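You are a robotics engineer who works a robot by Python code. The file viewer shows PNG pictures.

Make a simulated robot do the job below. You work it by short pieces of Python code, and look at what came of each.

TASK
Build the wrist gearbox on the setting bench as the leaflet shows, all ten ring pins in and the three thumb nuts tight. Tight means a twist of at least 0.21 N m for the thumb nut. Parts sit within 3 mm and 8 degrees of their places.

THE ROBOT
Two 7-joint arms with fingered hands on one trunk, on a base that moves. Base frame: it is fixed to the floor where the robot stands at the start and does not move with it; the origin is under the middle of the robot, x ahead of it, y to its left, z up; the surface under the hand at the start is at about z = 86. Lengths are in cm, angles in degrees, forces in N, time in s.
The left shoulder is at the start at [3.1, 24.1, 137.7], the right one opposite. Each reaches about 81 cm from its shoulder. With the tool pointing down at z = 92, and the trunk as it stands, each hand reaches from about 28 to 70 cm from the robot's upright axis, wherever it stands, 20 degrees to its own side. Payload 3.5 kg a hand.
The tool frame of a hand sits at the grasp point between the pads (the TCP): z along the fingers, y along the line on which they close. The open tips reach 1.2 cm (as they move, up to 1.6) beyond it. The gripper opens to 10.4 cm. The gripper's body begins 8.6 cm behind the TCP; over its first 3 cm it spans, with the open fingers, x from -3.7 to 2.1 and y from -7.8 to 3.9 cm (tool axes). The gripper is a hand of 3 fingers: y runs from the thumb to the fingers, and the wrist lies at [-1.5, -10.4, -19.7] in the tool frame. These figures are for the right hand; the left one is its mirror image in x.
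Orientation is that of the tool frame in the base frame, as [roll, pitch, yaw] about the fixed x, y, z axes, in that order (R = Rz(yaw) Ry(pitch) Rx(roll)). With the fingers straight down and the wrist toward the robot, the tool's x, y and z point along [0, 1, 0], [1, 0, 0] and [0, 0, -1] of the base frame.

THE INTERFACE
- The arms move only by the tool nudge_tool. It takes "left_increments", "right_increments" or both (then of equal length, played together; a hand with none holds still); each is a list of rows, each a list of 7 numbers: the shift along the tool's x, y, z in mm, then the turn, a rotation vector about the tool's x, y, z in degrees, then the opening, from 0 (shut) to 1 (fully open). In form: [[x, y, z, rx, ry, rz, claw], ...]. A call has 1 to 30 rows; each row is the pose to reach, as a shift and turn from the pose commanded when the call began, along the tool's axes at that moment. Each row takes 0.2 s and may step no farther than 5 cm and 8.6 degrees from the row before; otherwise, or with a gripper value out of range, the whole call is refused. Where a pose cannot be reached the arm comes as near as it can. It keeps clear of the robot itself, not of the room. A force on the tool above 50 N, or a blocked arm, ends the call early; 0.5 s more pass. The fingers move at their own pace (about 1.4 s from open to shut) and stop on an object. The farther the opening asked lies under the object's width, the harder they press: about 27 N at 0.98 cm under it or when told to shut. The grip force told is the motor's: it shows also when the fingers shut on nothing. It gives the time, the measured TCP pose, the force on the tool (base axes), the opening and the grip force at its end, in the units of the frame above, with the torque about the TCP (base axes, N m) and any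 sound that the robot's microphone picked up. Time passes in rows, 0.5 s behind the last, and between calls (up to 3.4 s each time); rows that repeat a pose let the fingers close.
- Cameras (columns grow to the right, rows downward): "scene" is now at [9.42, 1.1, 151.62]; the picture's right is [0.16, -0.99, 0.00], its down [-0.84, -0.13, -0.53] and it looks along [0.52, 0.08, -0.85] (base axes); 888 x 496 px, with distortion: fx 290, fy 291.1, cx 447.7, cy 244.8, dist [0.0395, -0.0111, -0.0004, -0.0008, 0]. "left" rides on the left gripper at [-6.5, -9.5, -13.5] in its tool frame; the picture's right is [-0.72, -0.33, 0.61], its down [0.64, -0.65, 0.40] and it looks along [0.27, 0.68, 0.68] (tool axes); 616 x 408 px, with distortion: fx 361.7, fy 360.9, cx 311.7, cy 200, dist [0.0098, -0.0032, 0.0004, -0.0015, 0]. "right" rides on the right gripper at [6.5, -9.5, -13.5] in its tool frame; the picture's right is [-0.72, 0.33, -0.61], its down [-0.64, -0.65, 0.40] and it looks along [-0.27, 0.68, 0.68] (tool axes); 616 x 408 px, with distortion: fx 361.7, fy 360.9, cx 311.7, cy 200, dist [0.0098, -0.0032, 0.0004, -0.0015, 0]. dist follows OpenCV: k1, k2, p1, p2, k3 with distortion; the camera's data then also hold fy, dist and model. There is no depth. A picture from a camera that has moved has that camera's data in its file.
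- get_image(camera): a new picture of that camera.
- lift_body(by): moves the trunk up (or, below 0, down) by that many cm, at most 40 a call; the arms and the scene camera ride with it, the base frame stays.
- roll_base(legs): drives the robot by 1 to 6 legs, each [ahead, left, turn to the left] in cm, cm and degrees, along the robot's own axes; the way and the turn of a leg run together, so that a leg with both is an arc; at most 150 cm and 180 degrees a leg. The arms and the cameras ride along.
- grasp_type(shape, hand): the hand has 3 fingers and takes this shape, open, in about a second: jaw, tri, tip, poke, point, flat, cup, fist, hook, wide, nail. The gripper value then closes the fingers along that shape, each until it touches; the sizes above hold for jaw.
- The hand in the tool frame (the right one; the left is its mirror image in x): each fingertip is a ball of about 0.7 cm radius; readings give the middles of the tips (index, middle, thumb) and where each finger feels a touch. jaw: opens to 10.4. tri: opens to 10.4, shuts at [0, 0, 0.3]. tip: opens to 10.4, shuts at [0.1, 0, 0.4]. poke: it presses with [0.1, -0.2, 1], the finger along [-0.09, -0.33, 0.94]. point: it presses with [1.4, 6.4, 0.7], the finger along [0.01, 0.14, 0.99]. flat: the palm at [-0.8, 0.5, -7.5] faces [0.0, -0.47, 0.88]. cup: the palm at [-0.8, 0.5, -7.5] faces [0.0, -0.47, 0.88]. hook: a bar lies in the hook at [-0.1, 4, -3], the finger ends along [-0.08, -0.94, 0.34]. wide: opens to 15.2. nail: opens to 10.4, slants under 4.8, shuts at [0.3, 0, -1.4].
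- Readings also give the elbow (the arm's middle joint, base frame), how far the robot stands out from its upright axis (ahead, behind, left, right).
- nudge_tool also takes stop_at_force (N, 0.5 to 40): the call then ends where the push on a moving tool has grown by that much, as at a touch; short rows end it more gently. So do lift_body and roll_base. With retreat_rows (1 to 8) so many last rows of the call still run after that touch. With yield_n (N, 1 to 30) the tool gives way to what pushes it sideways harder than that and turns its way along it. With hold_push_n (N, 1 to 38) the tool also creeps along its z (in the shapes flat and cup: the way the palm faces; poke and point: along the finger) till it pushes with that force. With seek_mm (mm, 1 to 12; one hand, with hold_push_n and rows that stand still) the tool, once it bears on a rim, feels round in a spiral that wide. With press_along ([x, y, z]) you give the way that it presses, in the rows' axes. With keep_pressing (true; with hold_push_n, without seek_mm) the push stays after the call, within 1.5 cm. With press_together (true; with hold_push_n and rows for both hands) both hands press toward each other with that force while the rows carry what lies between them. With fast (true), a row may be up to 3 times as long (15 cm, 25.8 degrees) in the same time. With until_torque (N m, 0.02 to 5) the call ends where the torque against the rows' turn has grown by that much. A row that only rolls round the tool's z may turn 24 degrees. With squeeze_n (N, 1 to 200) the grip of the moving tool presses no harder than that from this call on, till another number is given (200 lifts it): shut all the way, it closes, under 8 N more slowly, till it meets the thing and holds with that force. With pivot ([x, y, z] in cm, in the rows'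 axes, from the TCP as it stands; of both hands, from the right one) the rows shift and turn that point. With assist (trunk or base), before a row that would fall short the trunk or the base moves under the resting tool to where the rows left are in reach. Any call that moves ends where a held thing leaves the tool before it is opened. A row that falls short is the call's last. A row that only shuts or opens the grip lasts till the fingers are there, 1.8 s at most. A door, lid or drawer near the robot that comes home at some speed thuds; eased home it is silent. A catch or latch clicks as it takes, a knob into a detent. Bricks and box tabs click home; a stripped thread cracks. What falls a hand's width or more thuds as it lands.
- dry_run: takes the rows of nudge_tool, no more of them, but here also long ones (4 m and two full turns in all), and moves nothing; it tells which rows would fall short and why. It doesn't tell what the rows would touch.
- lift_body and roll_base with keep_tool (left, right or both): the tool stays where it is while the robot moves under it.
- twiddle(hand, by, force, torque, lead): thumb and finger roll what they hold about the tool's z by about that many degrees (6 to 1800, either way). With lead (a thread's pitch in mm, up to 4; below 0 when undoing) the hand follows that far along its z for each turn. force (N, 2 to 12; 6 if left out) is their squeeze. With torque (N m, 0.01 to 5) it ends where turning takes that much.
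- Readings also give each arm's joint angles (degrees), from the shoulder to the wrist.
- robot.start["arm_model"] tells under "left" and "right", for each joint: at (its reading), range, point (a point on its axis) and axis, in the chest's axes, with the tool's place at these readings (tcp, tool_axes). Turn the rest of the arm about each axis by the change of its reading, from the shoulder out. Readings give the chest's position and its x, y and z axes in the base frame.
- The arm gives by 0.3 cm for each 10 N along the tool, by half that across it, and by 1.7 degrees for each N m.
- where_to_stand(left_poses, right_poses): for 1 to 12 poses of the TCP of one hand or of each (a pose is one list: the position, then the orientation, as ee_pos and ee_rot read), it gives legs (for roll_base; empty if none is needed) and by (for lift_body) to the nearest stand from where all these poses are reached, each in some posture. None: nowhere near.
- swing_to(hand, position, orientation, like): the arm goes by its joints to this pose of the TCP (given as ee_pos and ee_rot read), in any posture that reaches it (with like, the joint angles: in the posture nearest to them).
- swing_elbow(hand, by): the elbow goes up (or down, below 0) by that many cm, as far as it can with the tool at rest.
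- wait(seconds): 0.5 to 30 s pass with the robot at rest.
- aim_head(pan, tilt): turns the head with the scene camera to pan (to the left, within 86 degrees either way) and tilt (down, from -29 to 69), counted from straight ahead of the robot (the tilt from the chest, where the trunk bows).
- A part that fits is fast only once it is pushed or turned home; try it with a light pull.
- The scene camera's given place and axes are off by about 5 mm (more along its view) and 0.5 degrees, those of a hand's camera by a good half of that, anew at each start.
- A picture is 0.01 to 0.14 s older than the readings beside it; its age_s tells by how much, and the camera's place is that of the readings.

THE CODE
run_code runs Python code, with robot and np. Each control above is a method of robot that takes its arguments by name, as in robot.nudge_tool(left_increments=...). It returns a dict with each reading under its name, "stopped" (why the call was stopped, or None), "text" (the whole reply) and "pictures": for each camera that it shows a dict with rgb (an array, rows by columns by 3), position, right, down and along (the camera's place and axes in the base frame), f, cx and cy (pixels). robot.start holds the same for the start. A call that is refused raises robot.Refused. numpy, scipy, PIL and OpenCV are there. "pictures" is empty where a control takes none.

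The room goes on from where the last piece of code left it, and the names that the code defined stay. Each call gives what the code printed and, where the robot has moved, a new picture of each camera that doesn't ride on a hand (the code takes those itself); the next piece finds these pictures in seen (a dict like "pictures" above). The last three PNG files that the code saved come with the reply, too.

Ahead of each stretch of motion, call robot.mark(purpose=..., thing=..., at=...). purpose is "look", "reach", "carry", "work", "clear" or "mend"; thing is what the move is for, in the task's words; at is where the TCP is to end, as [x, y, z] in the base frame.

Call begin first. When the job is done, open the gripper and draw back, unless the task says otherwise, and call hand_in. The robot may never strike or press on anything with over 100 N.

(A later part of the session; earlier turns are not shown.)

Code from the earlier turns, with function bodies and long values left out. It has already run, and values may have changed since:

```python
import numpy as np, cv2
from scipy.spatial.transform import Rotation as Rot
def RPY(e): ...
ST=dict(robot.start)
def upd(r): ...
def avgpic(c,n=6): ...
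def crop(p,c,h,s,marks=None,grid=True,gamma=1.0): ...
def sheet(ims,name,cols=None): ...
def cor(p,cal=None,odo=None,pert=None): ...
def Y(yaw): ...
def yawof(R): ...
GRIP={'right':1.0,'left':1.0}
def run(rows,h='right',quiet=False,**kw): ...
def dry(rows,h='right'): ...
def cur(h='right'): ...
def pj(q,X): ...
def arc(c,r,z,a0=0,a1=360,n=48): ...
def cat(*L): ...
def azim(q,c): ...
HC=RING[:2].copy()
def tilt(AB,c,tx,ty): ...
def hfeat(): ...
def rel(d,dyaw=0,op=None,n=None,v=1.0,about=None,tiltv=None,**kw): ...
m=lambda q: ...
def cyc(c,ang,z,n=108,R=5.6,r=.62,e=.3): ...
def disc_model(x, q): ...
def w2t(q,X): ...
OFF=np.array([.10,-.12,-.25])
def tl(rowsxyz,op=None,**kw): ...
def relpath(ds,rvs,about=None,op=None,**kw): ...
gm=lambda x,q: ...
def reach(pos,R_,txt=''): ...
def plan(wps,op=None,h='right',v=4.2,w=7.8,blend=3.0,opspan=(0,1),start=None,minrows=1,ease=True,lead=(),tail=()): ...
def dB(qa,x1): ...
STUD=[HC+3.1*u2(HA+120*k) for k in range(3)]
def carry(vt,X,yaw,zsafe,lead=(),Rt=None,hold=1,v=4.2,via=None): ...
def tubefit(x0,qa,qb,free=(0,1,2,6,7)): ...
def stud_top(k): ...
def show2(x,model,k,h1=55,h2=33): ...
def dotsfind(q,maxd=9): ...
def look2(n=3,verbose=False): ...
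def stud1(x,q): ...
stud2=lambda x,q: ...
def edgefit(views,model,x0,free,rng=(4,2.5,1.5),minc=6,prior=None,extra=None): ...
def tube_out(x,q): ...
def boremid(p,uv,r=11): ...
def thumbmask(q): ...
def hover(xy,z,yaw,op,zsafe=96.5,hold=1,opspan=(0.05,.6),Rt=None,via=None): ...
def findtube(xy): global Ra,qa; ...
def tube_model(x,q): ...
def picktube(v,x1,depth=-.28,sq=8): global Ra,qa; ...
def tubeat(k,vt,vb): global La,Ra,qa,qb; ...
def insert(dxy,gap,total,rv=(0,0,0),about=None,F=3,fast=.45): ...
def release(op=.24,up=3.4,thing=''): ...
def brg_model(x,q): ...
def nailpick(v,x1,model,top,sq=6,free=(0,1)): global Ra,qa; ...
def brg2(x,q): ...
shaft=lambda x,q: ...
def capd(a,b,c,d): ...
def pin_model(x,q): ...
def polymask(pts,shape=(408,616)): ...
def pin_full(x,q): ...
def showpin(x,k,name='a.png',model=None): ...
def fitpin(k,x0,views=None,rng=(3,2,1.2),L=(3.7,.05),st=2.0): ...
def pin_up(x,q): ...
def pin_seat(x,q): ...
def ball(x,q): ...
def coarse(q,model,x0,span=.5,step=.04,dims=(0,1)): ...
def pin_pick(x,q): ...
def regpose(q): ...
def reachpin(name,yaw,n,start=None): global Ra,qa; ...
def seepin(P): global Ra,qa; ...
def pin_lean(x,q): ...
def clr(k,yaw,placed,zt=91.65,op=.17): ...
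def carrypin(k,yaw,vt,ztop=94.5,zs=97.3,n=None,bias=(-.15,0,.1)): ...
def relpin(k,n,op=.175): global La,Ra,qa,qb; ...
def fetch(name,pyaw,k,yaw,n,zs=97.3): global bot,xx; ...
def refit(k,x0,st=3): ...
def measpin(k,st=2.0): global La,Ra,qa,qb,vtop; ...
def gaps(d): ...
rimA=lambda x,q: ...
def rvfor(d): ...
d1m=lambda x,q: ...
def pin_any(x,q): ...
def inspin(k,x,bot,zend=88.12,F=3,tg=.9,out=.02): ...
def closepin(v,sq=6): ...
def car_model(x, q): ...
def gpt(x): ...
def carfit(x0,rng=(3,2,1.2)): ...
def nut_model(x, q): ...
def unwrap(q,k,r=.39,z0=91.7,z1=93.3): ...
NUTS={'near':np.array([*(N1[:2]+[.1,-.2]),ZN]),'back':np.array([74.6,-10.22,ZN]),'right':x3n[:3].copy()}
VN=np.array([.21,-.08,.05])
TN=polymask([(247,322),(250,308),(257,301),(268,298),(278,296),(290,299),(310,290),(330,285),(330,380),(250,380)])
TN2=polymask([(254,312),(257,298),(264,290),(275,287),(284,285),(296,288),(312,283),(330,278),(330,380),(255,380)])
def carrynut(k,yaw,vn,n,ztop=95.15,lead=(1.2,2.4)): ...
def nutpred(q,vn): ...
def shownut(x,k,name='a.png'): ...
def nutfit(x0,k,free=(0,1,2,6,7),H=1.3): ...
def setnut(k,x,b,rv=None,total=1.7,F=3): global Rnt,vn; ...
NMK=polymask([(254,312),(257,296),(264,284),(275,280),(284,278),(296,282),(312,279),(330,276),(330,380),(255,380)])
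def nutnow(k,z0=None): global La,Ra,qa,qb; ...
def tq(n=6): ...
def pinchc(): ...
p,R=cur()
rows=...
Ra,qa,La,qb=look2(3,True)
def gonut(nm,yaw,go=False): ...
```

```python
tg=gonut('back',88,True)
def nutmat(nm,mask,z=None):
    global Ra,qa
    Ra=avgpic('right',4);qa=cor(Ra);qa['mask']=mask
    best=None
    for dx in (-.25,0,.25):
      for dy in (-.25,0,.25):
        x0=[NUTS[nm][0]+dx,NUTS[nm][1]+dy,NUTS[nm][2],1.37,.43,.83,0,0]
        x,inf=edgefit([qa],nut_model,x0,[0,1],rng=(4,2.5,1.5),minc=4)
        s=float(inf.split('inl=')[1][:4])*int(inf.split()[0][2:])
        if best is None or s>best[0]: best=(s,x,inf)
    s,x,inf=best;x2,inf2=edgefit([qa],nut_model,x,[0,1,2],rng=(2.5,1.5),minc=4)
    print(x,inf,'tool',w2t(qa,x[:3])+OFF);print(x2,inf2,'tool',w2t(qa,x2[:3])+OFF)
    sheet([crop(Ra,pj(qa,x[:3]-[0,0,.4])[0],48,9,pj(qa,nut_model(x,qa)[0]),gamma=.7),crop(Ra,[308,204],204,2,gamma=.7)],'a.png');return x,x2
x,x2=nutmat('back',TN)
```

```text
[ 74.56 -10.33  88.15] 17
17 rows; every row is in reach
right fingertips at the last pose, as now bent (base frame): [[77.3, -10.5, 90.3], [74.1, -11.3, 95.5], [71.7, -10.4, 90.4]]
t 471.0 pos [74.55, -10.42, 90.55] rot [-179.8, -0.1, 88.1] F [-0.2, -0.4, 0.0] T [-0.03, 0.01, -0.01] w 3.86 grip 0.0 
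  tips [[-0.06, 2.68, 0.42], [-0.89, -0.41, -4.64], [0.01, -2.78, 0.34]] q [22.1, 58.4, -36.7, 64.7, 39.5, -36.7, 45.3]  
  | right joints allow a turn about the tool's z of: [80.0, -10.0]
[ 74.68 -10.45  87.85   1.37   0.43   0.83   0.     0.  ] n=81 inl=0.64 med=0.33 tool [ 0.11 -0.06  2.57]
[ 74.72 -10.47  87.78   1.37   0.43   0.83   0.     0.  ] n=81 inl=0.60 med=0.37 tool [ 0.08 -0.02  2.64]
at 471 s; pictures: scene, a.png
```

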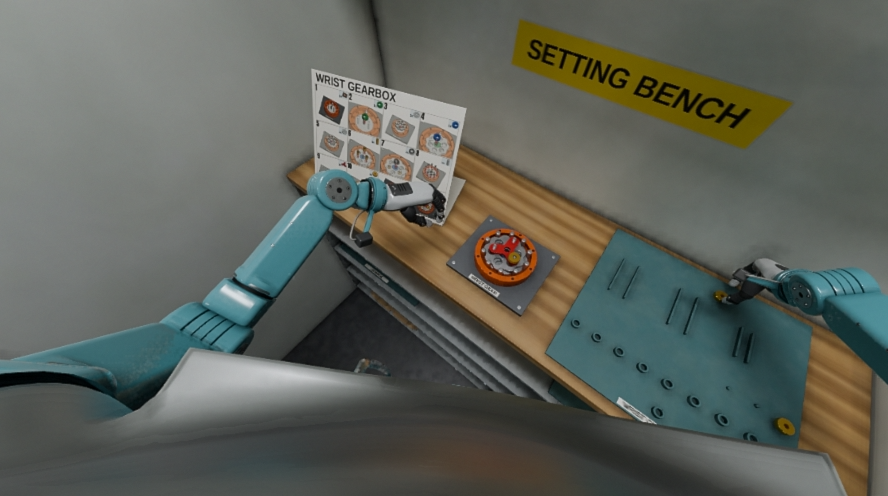

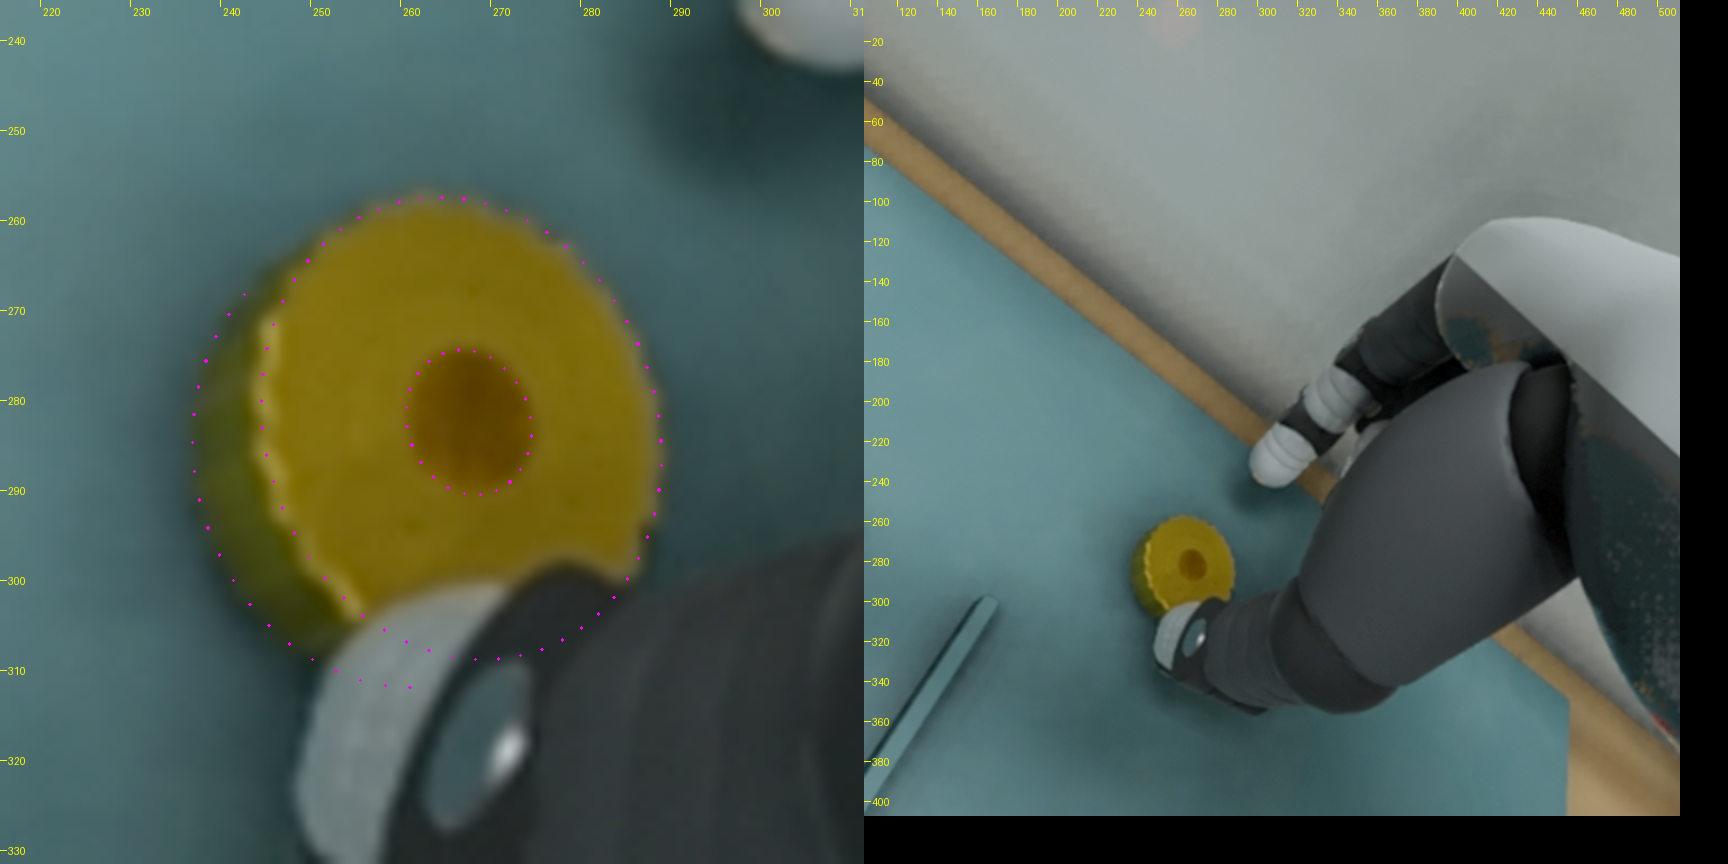

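```python
dx,dy=-.07,.03
r=tl([[dx,dy,1.0],[dx,dy,1.8],[dx,dy,2.25],[dx,dy,2.47]],stop_at_force=3)
NUTS['back']=x[:3].copy()
x,x2=nutmat('back',TN)
```

```text
t 472.6 pos [74.48, -10.36, 88.18] rot [-179.8, -0.1, 88.1] F [-0.5, -0.2, 0.1] T [0.02, 0.0, -0.02] w 3.86 grip 0.1 
  tips [[-0.06, 2.68, 0.42], [-0.89, -0.41, -4.64], [0.01, -2.78, 0.34]] q [22.8, 55.0, -37.3, 59.0, 38.9, -33.4, 43.4]  
  | right joints allow a turn about the tool's z of: [70.0, -10.0]
[ 74.59 -10.36  87.85   1.37   0.43   0.83   0.     0.  ] n=87 inl=0.68 med=0.31 tool [ 0.19 -0.06  0.04]
[ 74.66 -10.4   87.75   1.37   0.43   0.83   0.     0.  ] n=88 inl=0.68 med=0.32 tool [0.15 0.01 0.13]
at 473 s; pictures: scene, a.png
```

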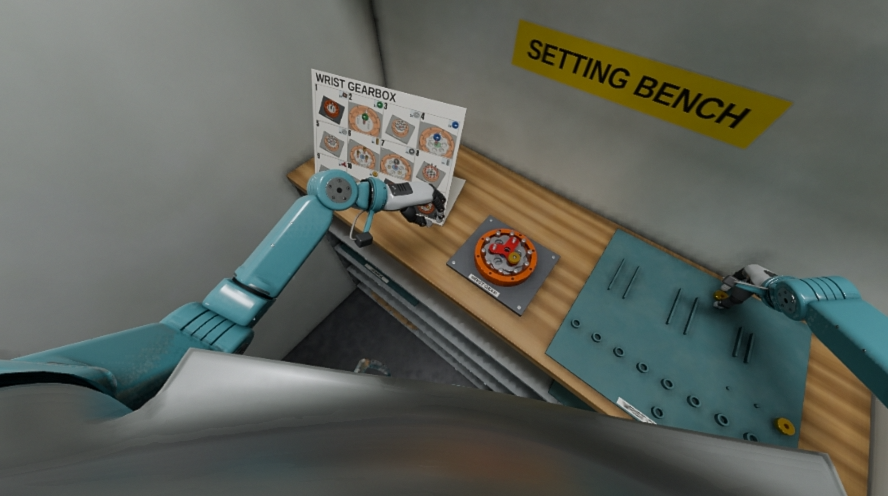

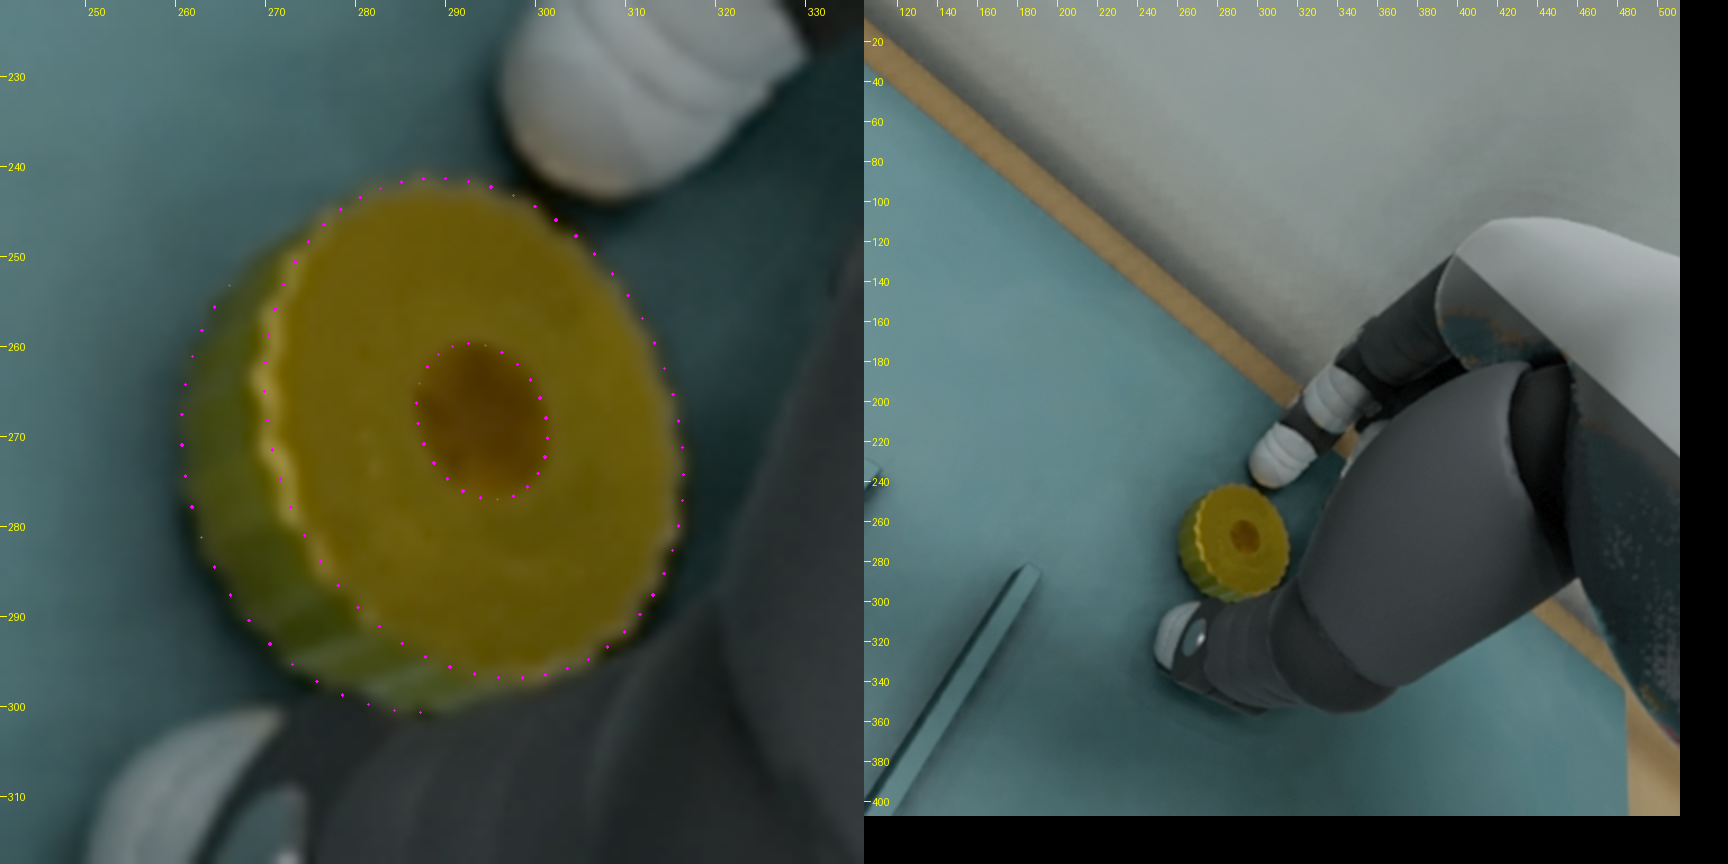

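```python
r=run([[0,0,0,0,0,0,.33],[0,0,0,0,0,0,0]],squeeze_n=7)
robot.mark(purpose="carry",thing="thumb nut",at=[float(STUD[0][0]),float(STUD[0][1]),94.1])
r=tl([[0,0,-.4],[0,0,-1.0],[0,0,-1.7]])
def nuthand(mask,vn0=np.array([.25,.05,0])):
    global Ra,qa
    Ra=avgpic('right',4);qa=cor(Ra);qa['mask']=mask
    x0=nutpred(qa,vn0-OFF)
    x,inf=edgefit([qa],nut_model,x0,[0,1],rng=(5,3,1.5),minc=4)
    x2,inf2=edgefit([qa],nut_model,x,[0,1,2,6,7],rng=(2.5,1.5),minc=4)
    print(x,inf,'tool',w2t(qa,x[:3])+OFF);print(x2,inf2,'tool',w2t(qa,x2[:3])+OFF)
    sheet([crop(Ra,pj(qa,x[:3]-[0,0,.4])[0],48,9,pj(qa,nut_model(x2,qa)[0]),gamma=.7),crop(Ra,[308,204],204,2,gamma=.7)],'a.png');return x,x2
x,x2=nuthand(TN2)
```

```text
t 474.1 pos [74.47, -10.4, 88.17] rot [-179.8, -0.1, 88.1] F [0.7, -0.2, 0.1] T [-0.01, -0.02, -0.01] w 2.28 grip 6.9 
  tips [[0.0, 1.63, 0.34], [-0.86, -0.36, -5.1], [0.05, -2.07, 0.21]] q [22.8, 55.0, -37.3, 59.0, 38.9, -33.4, 43.4]  
  | right_mean force: [0.04, 0.11, 0.02]
  | right_touch: [[0.12, 1.19, 0.4], -, [-0.07, -1.51, 0.21]]
  | right joints allow a turn about the tool's z of: [70.0, -10.0]
t 475.1 pos [74.59, -10.47, 89.99] rot [-179.9, 0.0, 88.1] F [-0.5, -0.5, -0.1] T [0.0, 0.01, -0.02] w 2.28 grip 6.4 
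  tips [[0.0, 1.63, 0.34], [-0.93, -0.26, -5.85], [0.05, -2.07, 0.21]] q [22.8, 58.0, -38.6, 63.3, 39.4, -35.3, 46.0]  
  | right_touch: [[0.1, 1.22, 0.43], -, [-0.08, -1.55, 0.26]]
  | right joints allow a turn about the tool's z of: [80.0, -10.0]
[ 74.43 -10.47  89.66   1.38   0.43   0.85   0.01   0.27] n=66 inl=0.50 med=0.50 tool [ 0.16 -0.18  0.  ]
[ 74.92 -10.73  89.01   1.38   0.43   0.85  -0.01   0.61] n=71 inl=0.68 med=0.39 tool [-0.09  0.33  0.65]
at 475 s; pictures: scene, a.png
```

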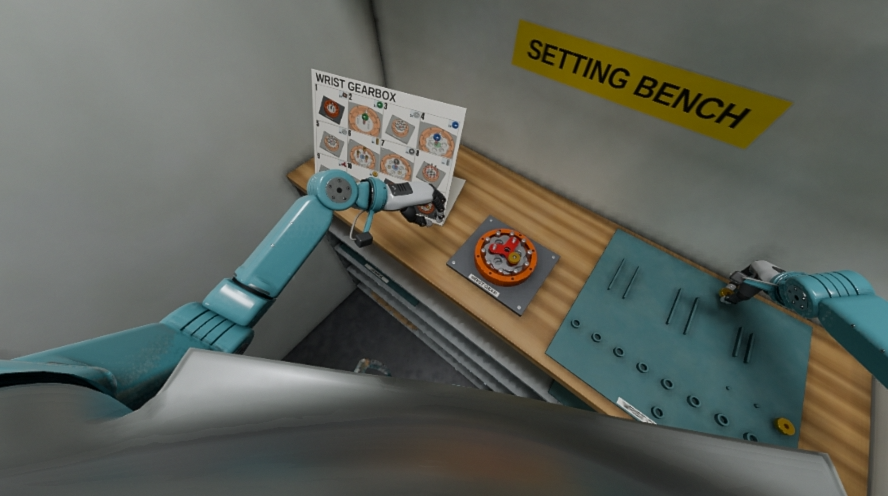

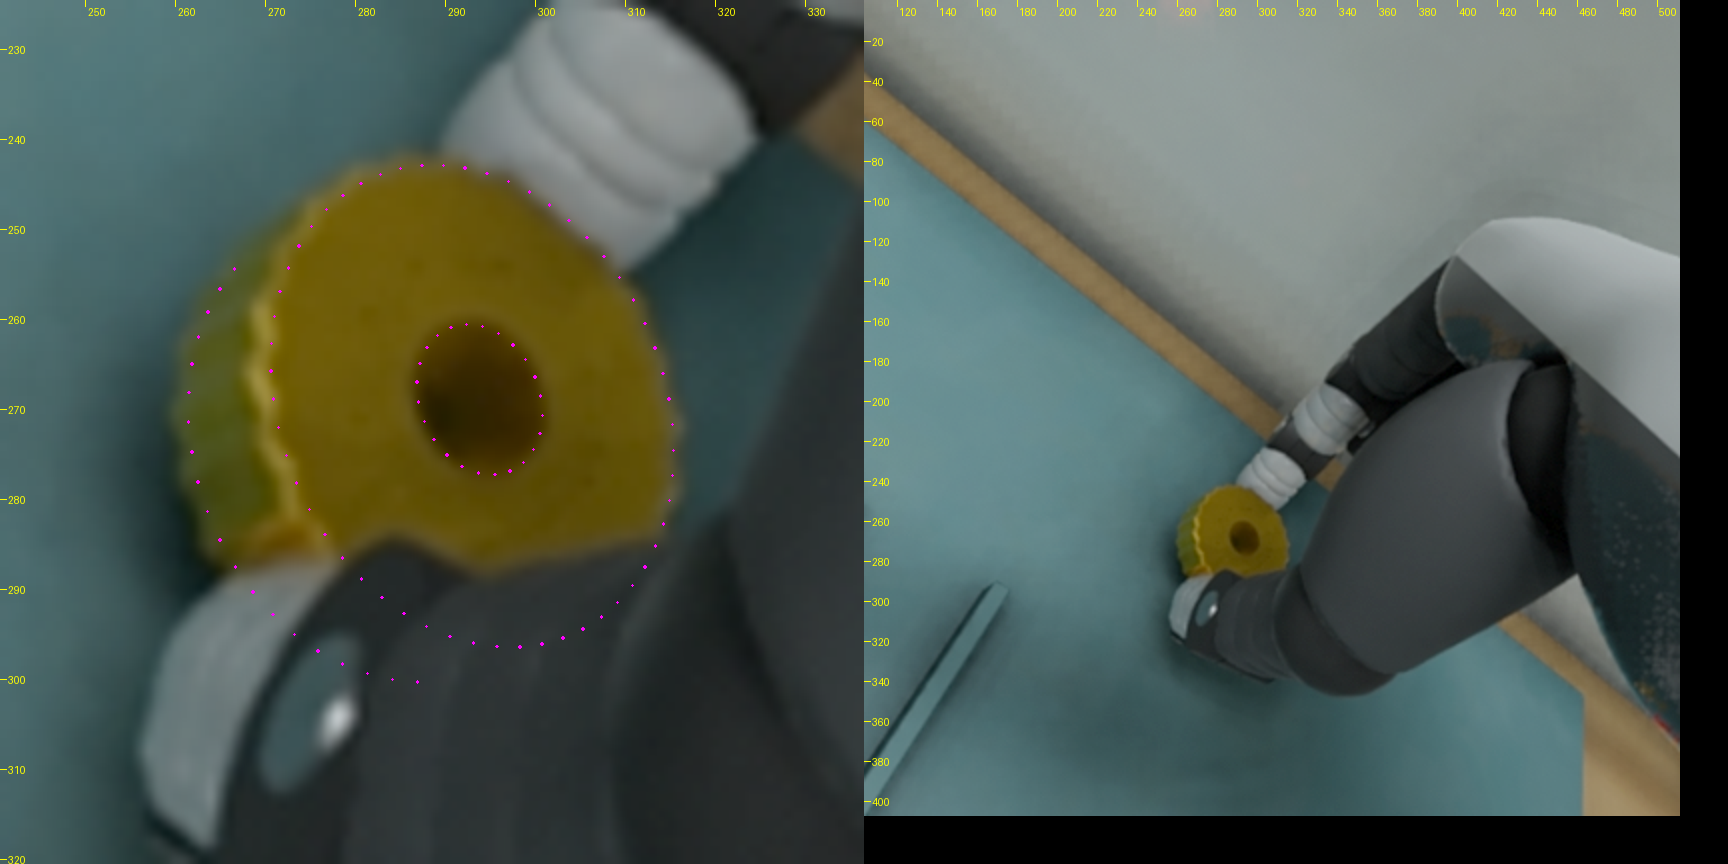

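```python
vn=np.array([.16,-.16,.03])-OFF
r=carrynut(0,181,vn,2)
if r is not None:
    Ra,qa,La,qb=look2(4,True);qa['mask']=NMK
    x0=nutpred(qa,vn);print(x0)
    x,b=nutfit(x0,0)
```

```text
t 478.7 pos [54.21, 34.22, 95.24] rot [-179.8, 0.3, -179.1] F [0.5, 0.3, -0.2] T [-0.01, -0.01, -0.01] w 2.27 grip 7.1 
  tips [[0.0, 1.63, 0.34], [-0.93, -0.26, -5.85], [0.05, -2.07, 0.21]] q [48.7, 26.2, -62.3, 74.4, 67.1, -50.4, -25.9]  
  | right_touch: [[0.12, 1.17, 0.45], -, [-0.13, -1.52, 0.22]]
  | right joints allow a turn about the tool's z of: [150.0, -50.0]
reg right dots [3, 4, 6, 7] edges 338 d [ 0.03 -0.05  0.02  0.18  0.06 -0.12] dot rms 0.07
reg left dots [] edges 370 d [ 0.    0.    0.02 -0.    0.01 -0.  ] dot rms -1.00
[54.35 34.27 94.95  1.38  0.43  0.85 -0.23 -0.22]
[54.34 34.39 94.85  1.38  0.43  0.85 -3.31 -0.53] n=151 inl=0.52 med=0.45 top off [0.1  0.19] bottom off [0.11 0.11] z 93.55 tool [ 0.17 -0.04  0.13]
at 479 s; pictures: scene, a.png
```

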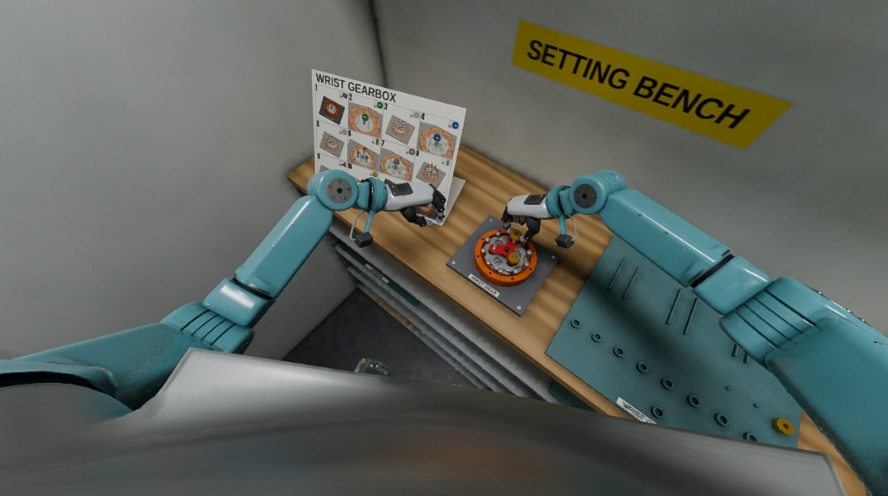

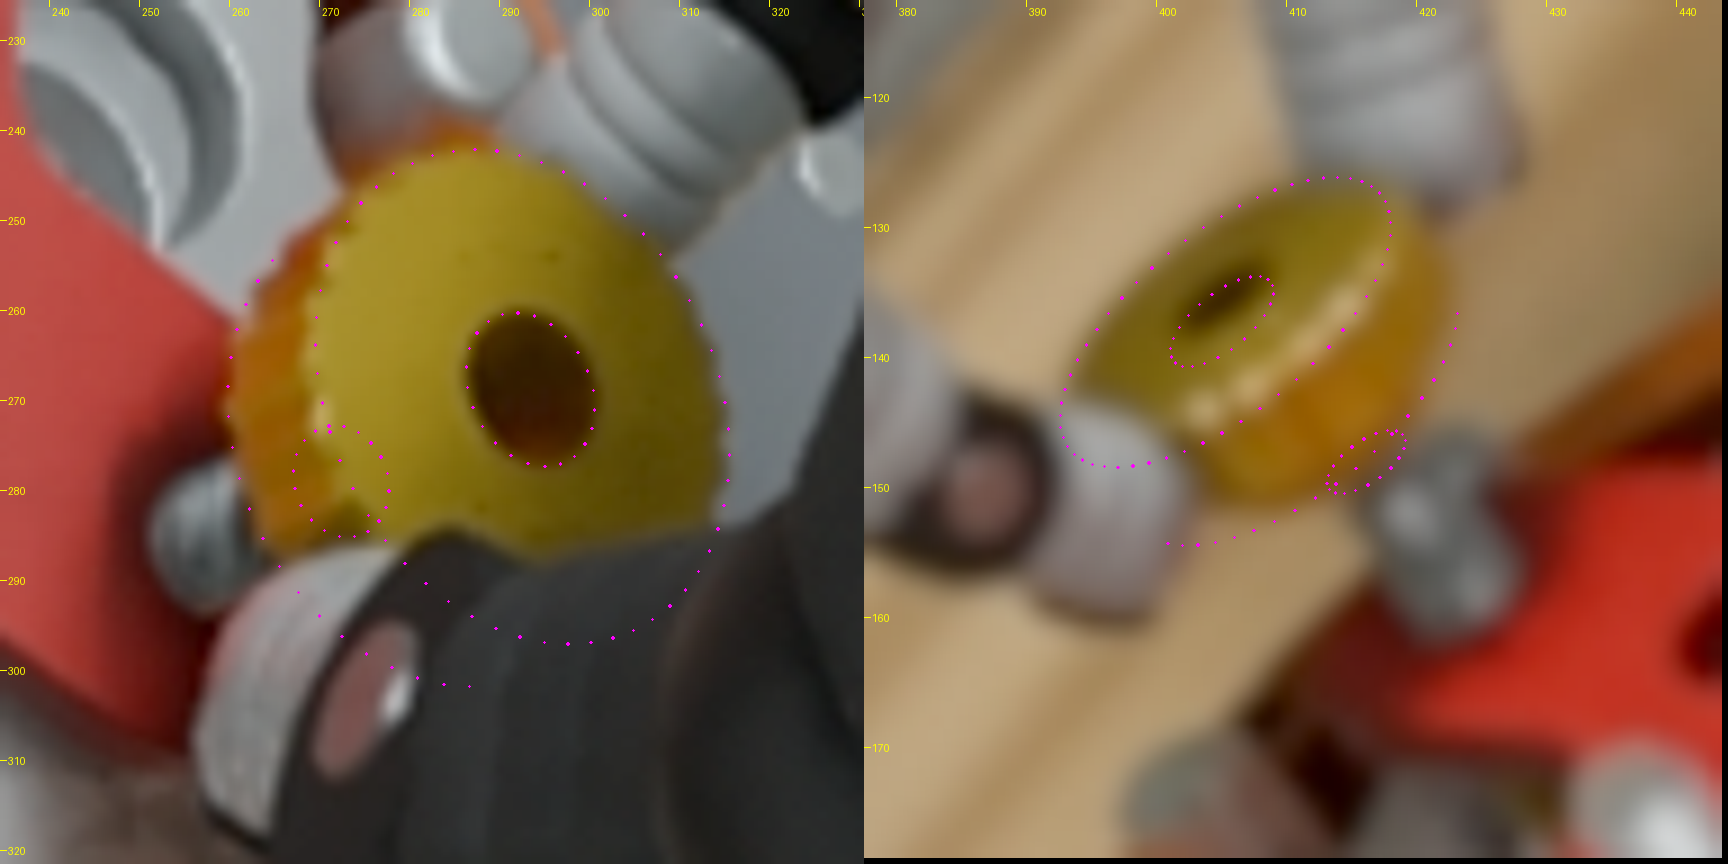

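```python
def mk(polys,shape=(408,616)):
    m=np.zeros(shape,np.uint8)
    for p_ in polys: cv2.fillPoly(m,[np.array(p_,np.int32)],1)
    return m>0
qb['mask']=mk([[(380,140),(396,142),(402,146),(405,153),(402,165),(380,165)],[(409,110),(430,110),(430,131),(420,130),(416,127),(410,126)]])
def nutmulti(x0,k):
    res=[];ray=x0[:3]-np.array(qa['position']);ray/=np.linalg.norm(ray)
    for s_ in (-.45,-.3,-.15,0,.15):
        for tx in (-3,0,3):
            xx=np.array(x0,float);xx[:3]+=ray*s_;xx[6]=tx;xx[7]=0
            x,inf=edgefit([qa,qb],nut_model,xx,[0,1,2,6,7],rng=(2,1.5,1.2),minc=4)
            res.append((float(inf.split('inl=')[1][:4])*int(inf.split()[0][2:]),x,inf))
    res.sort(key=lambda t:-t[0])
    for s,x,inf in res[:6]: print('%.0f'%s,x[[0,1,2,6,7]],inf)
    x=np.mean([t[1] for t in res[:3]],0)
    T=Rot.from_rotvec(np.radians([x[6],x[7],0])).as_matrix();b=x[:3]-T[:,2]*1.3
    print(x,'top off',x[:2]-STUD[k],'bottom off',b[:2]-STUD[k],'z %.2f'%b[2],'tool',w2t(qa,x[:3])+OFF);shownut(x,k);return x,b
x,b=nutmulti(x,0)
```

```text
91 [54.29 34.3  94.99 -0.64  4.92] n=124 inl=0.73 med=0.24
89 [54.29 34.3  94.99 -0.84  4.92] n=126 inl=0.71 med=0.27
89 [54.29 34.3  94.99 -0.88  4.87] n=125 inl=0.71 med=0.25
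88 [54.29 34.3  94.99 -0.65  4.99] n=125 inl=0.70 med=0.24
72 [54.17 34.12 95.24 -6.65 -0.77] n=127 inl=0.57 med=0.41
69 [54.16 34.1  95.26 -7.14 -1.57] n=126 inl=0.55 med=0.45
[54.29 34.3  94.99  1.38  0.43  0.85 -0.79  4.91] top off [0.05 0.09] bottom off [-0.06  0.08] z 93.70 tool [ 0.22 -0.13 -0.01]
at 479 s; pictures: a.png
```

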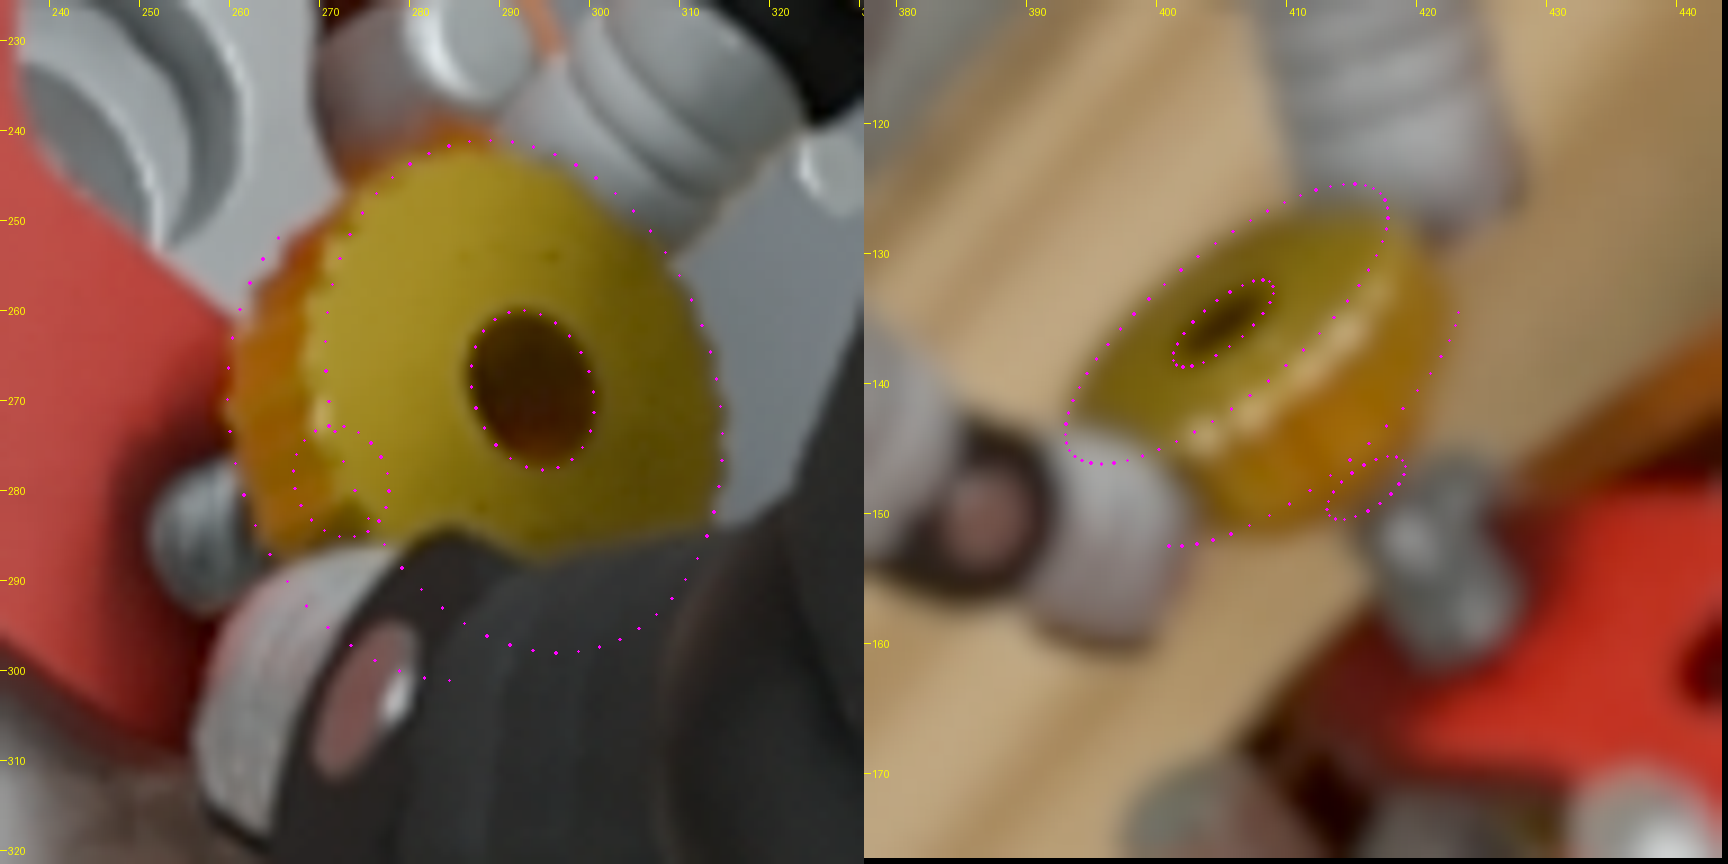

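```python
def nut_sil(x,q):
    c=x[:2];a=azim(q,c)
    return tilt(cat(arc(c,x[3],x[2],a+100,a+260,36),arc(c,x[4],x[2],n=24),arc(c,x[3],x[2]-x[5],a-80,a+80,30)),x[:3],x[6],x[7])
def nutsil(x0,k,free=(0,1,2,6,7)):
    res=[]
    for tx,ty in ((0,0),(3,0),(-3,0),(0,3),(0,-3)):
        xx=np.array(x0,float);xx[6]=tx;xx[7]=ty
        x,inf=edgefit([qa,qb],nut_sil,xx,free,rng=(2,1.5,1.2),minc=4,prior={3:(1.38,.02),5:(.83,.02),4:(.43,.02)});print(x,inf);res.append(x)
    x=np.median(res,0)
    T=Rot.from_rotvec(np.radians([x[6],x[7],0])).as_matrix();b=x[:3]-T[:,2]*1.3
    print(x,'top off',x[:2]-STUD[k],'bottom off',b[:2]-STUD[k],'z %.2f'%b[2],'tool',w2t(qa,x[:3])+OFF);shownut(x,k);return x,b
x,b=nutsil(x,0,free=(0,1,2,3,4,5,6,7))
```

```text
[54.3  34.31 94.97  1.33  0.43  0.85 -0.6   2.05] n=126 inl=0.83 med=0.19
[54.3  34.31 94.97  1.33  0.43  0.85 -0.64  2.04] n=127 inl=0.84 med=0.21
[54.3  34.31 94.97  1.33  0.43  0.85 -0.57  2.1 ] n=126 inl=0.83 med=0.19
[54.3  34.31 94.97  1.33  0.43  0.85 -0.63  2.08] n=126 inl=0.83 med=0.19
[54.3  34.31 94.97  1.33  0.43  0.84 -0.66  1.99] n=127 inl=0.84 med=0.20
[54.3  34.31 94.97  1.33  0.43  0.85 -0.63  2.05] top off [0.05 0.11] bottom off [0.  0.1] z 93.67 tool [ 0.21 -0.12  0.01]
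at 479 s; pictures: a.png
```

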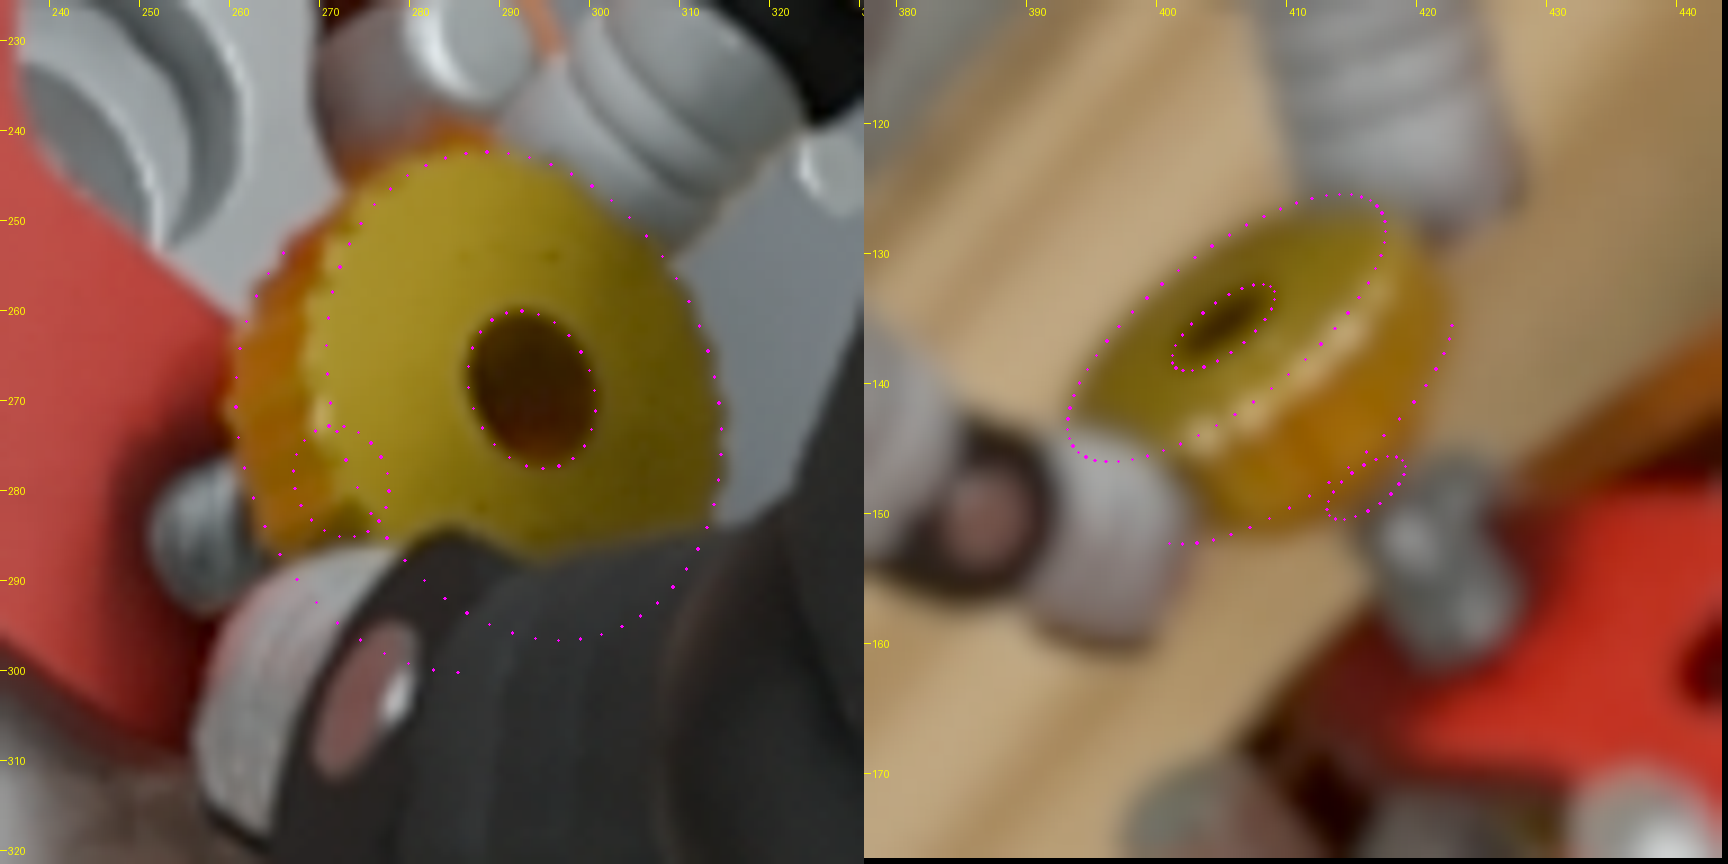

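```python
b=b.copy();b[0]+=.025
r=setnut(0,x,b,rv=[0,0,0])
xn=nutnow(0)
```

```text
t 480.6 pos [54.38, 34.25, 94.16] rot [-179.8, 0.3, -179.2] F [-0.3, -1.5, -0.4] T [-0.02, 0.0, 0.03] w 2.28 grip 7.5 
  tips [[0.0, 1.63, 0.34], [-0.93, -0.26, -5.85], [0.05, -2.07, 0.21]] q [47.8, 25.5, -62.3, 72.4, 67.3, -49.0, -27.4]  
  | right_touch: [[0.11, 1.21, 0.46], -, [-0.15, -1.54, 0.29]]
  | right joints allow a turn about the tool's z of: [150.0, -50.0]
nut top z 93.64 [0.01 0.03] n=158 inl=0.51 med=0.49 in tool [ 0.25 -0.11  0.12] hand [-179.77    0.26 -179.2 ]
at 481 s; pictures: scene, a.png
```

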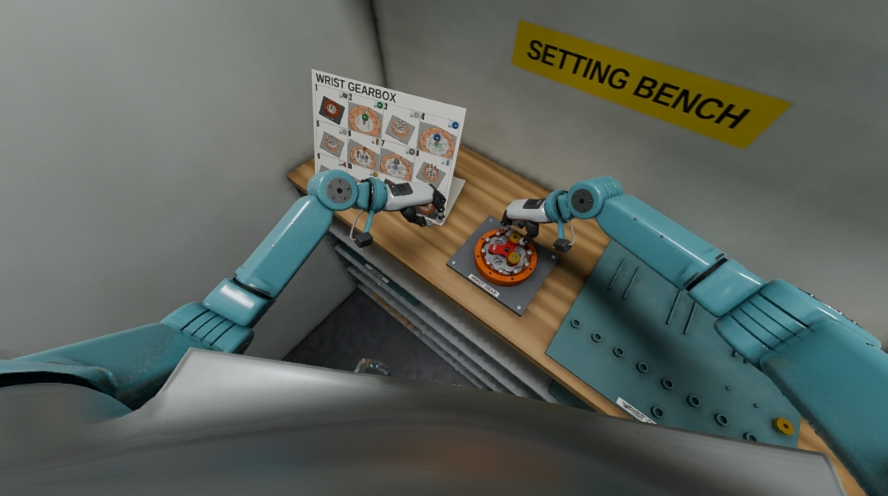

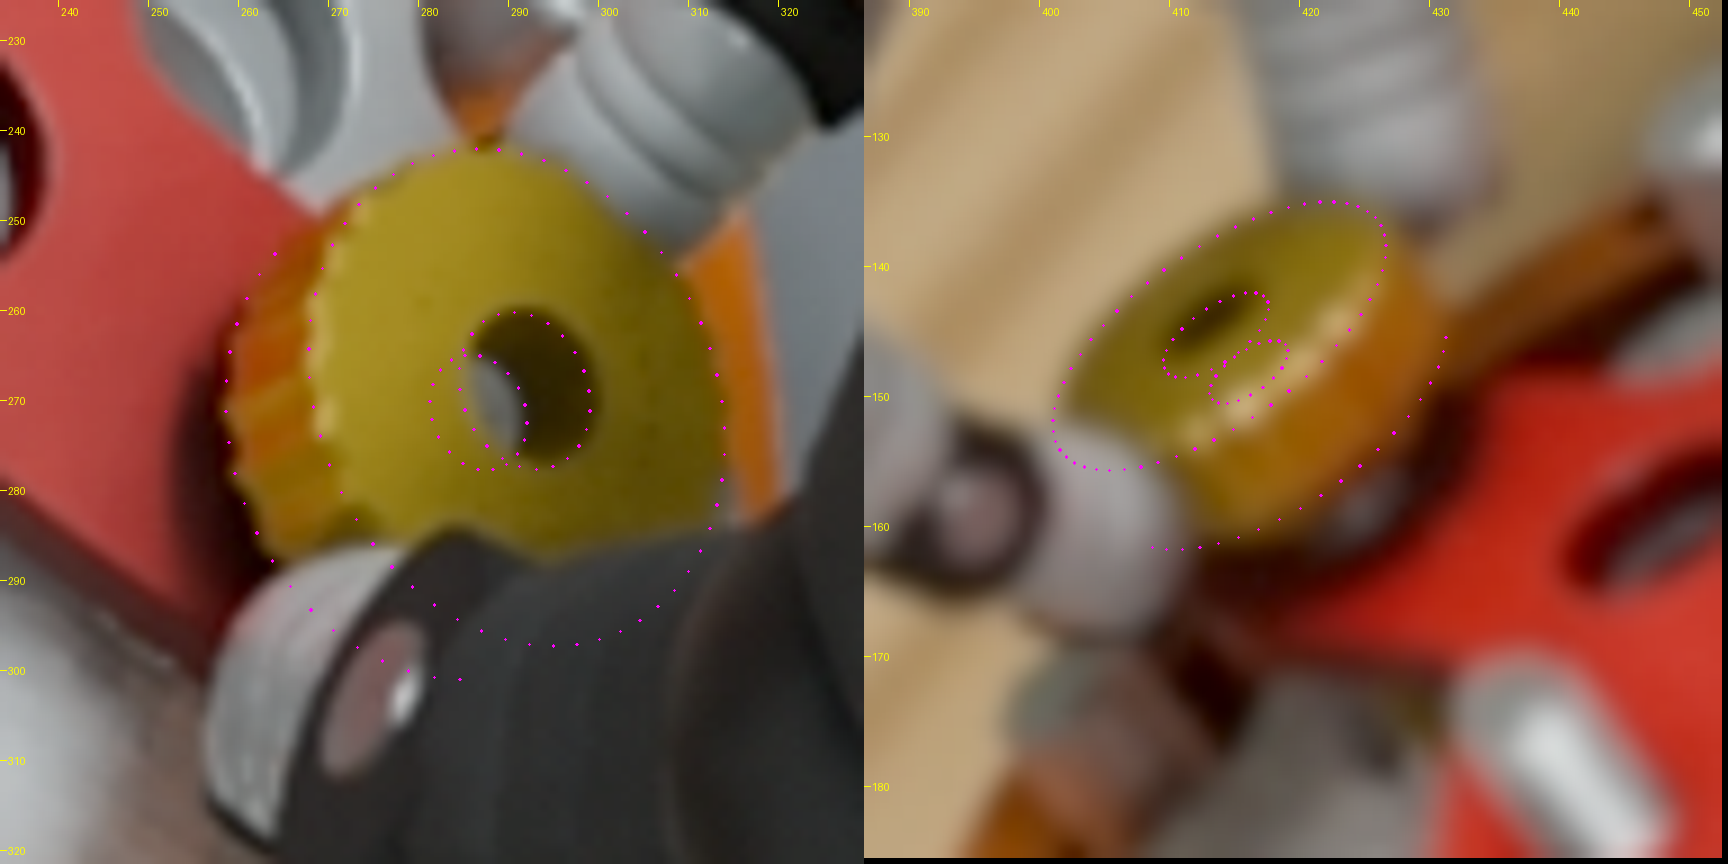

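```python
p,R=cur()
robot.mark(purpose="work",thing="thumb nut",at=[float(p[0]),float(p[1]),float(p[2]-.55)])
def twid(by,force=6,torque=.1,lead=1.25):
    r=robot.twiddle(hand='right',by=by,force=force,torque=torque,lead=lead);upd(r);GRIP['right']=ST['right_width']/10.4
    print('stopped:',r['stopped']);print('\n'.join(l for l in r['text'].split('\n') if not l.startswith(('left','chest','trunk','robot x','stands','head'))));return r
r=twid(1800)
xn=nutnow(0,93.25)
```

```text
stopped: the twist at the wrist rose to the torque asked for
time: 555.5
right_ee_pos: [54.27, 34.15, 93.72]
right_ee_rot: [-179.5, 0.0, -173.3]
right_ft_force: [0.7, -0.6, -0.1]
right_mean force: [0.14, -0.33, 0.18]
right_torque: [0.01, -0.01, 0.05]
right_width: 3.07
right_finger_force: 0.1
right_shape: tip
right_fingertips: [[-0.06, 2.39, 0.41], [-0.97, -0.43, -4.83], [0.04, -2.52, 0.3]]
right_joint angles: [49.2, 24.0, -62.8, 67.8, 73.9, -50.6, -38.1]
right_elbow: [44.4, -0.26, 119.49]
fingers rolled: 1164.0
strokes: 31
stopped: the twist at the wrist rose to the torque asked for
nut top z 93.17 [0.   0.02] n=155 inl=0.70 med=0.35 in tool [ 0.32 -0.12  0.21] hand [-179.63    0.06 -173.26]
at 556 s; pictures: scene, a.png
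```

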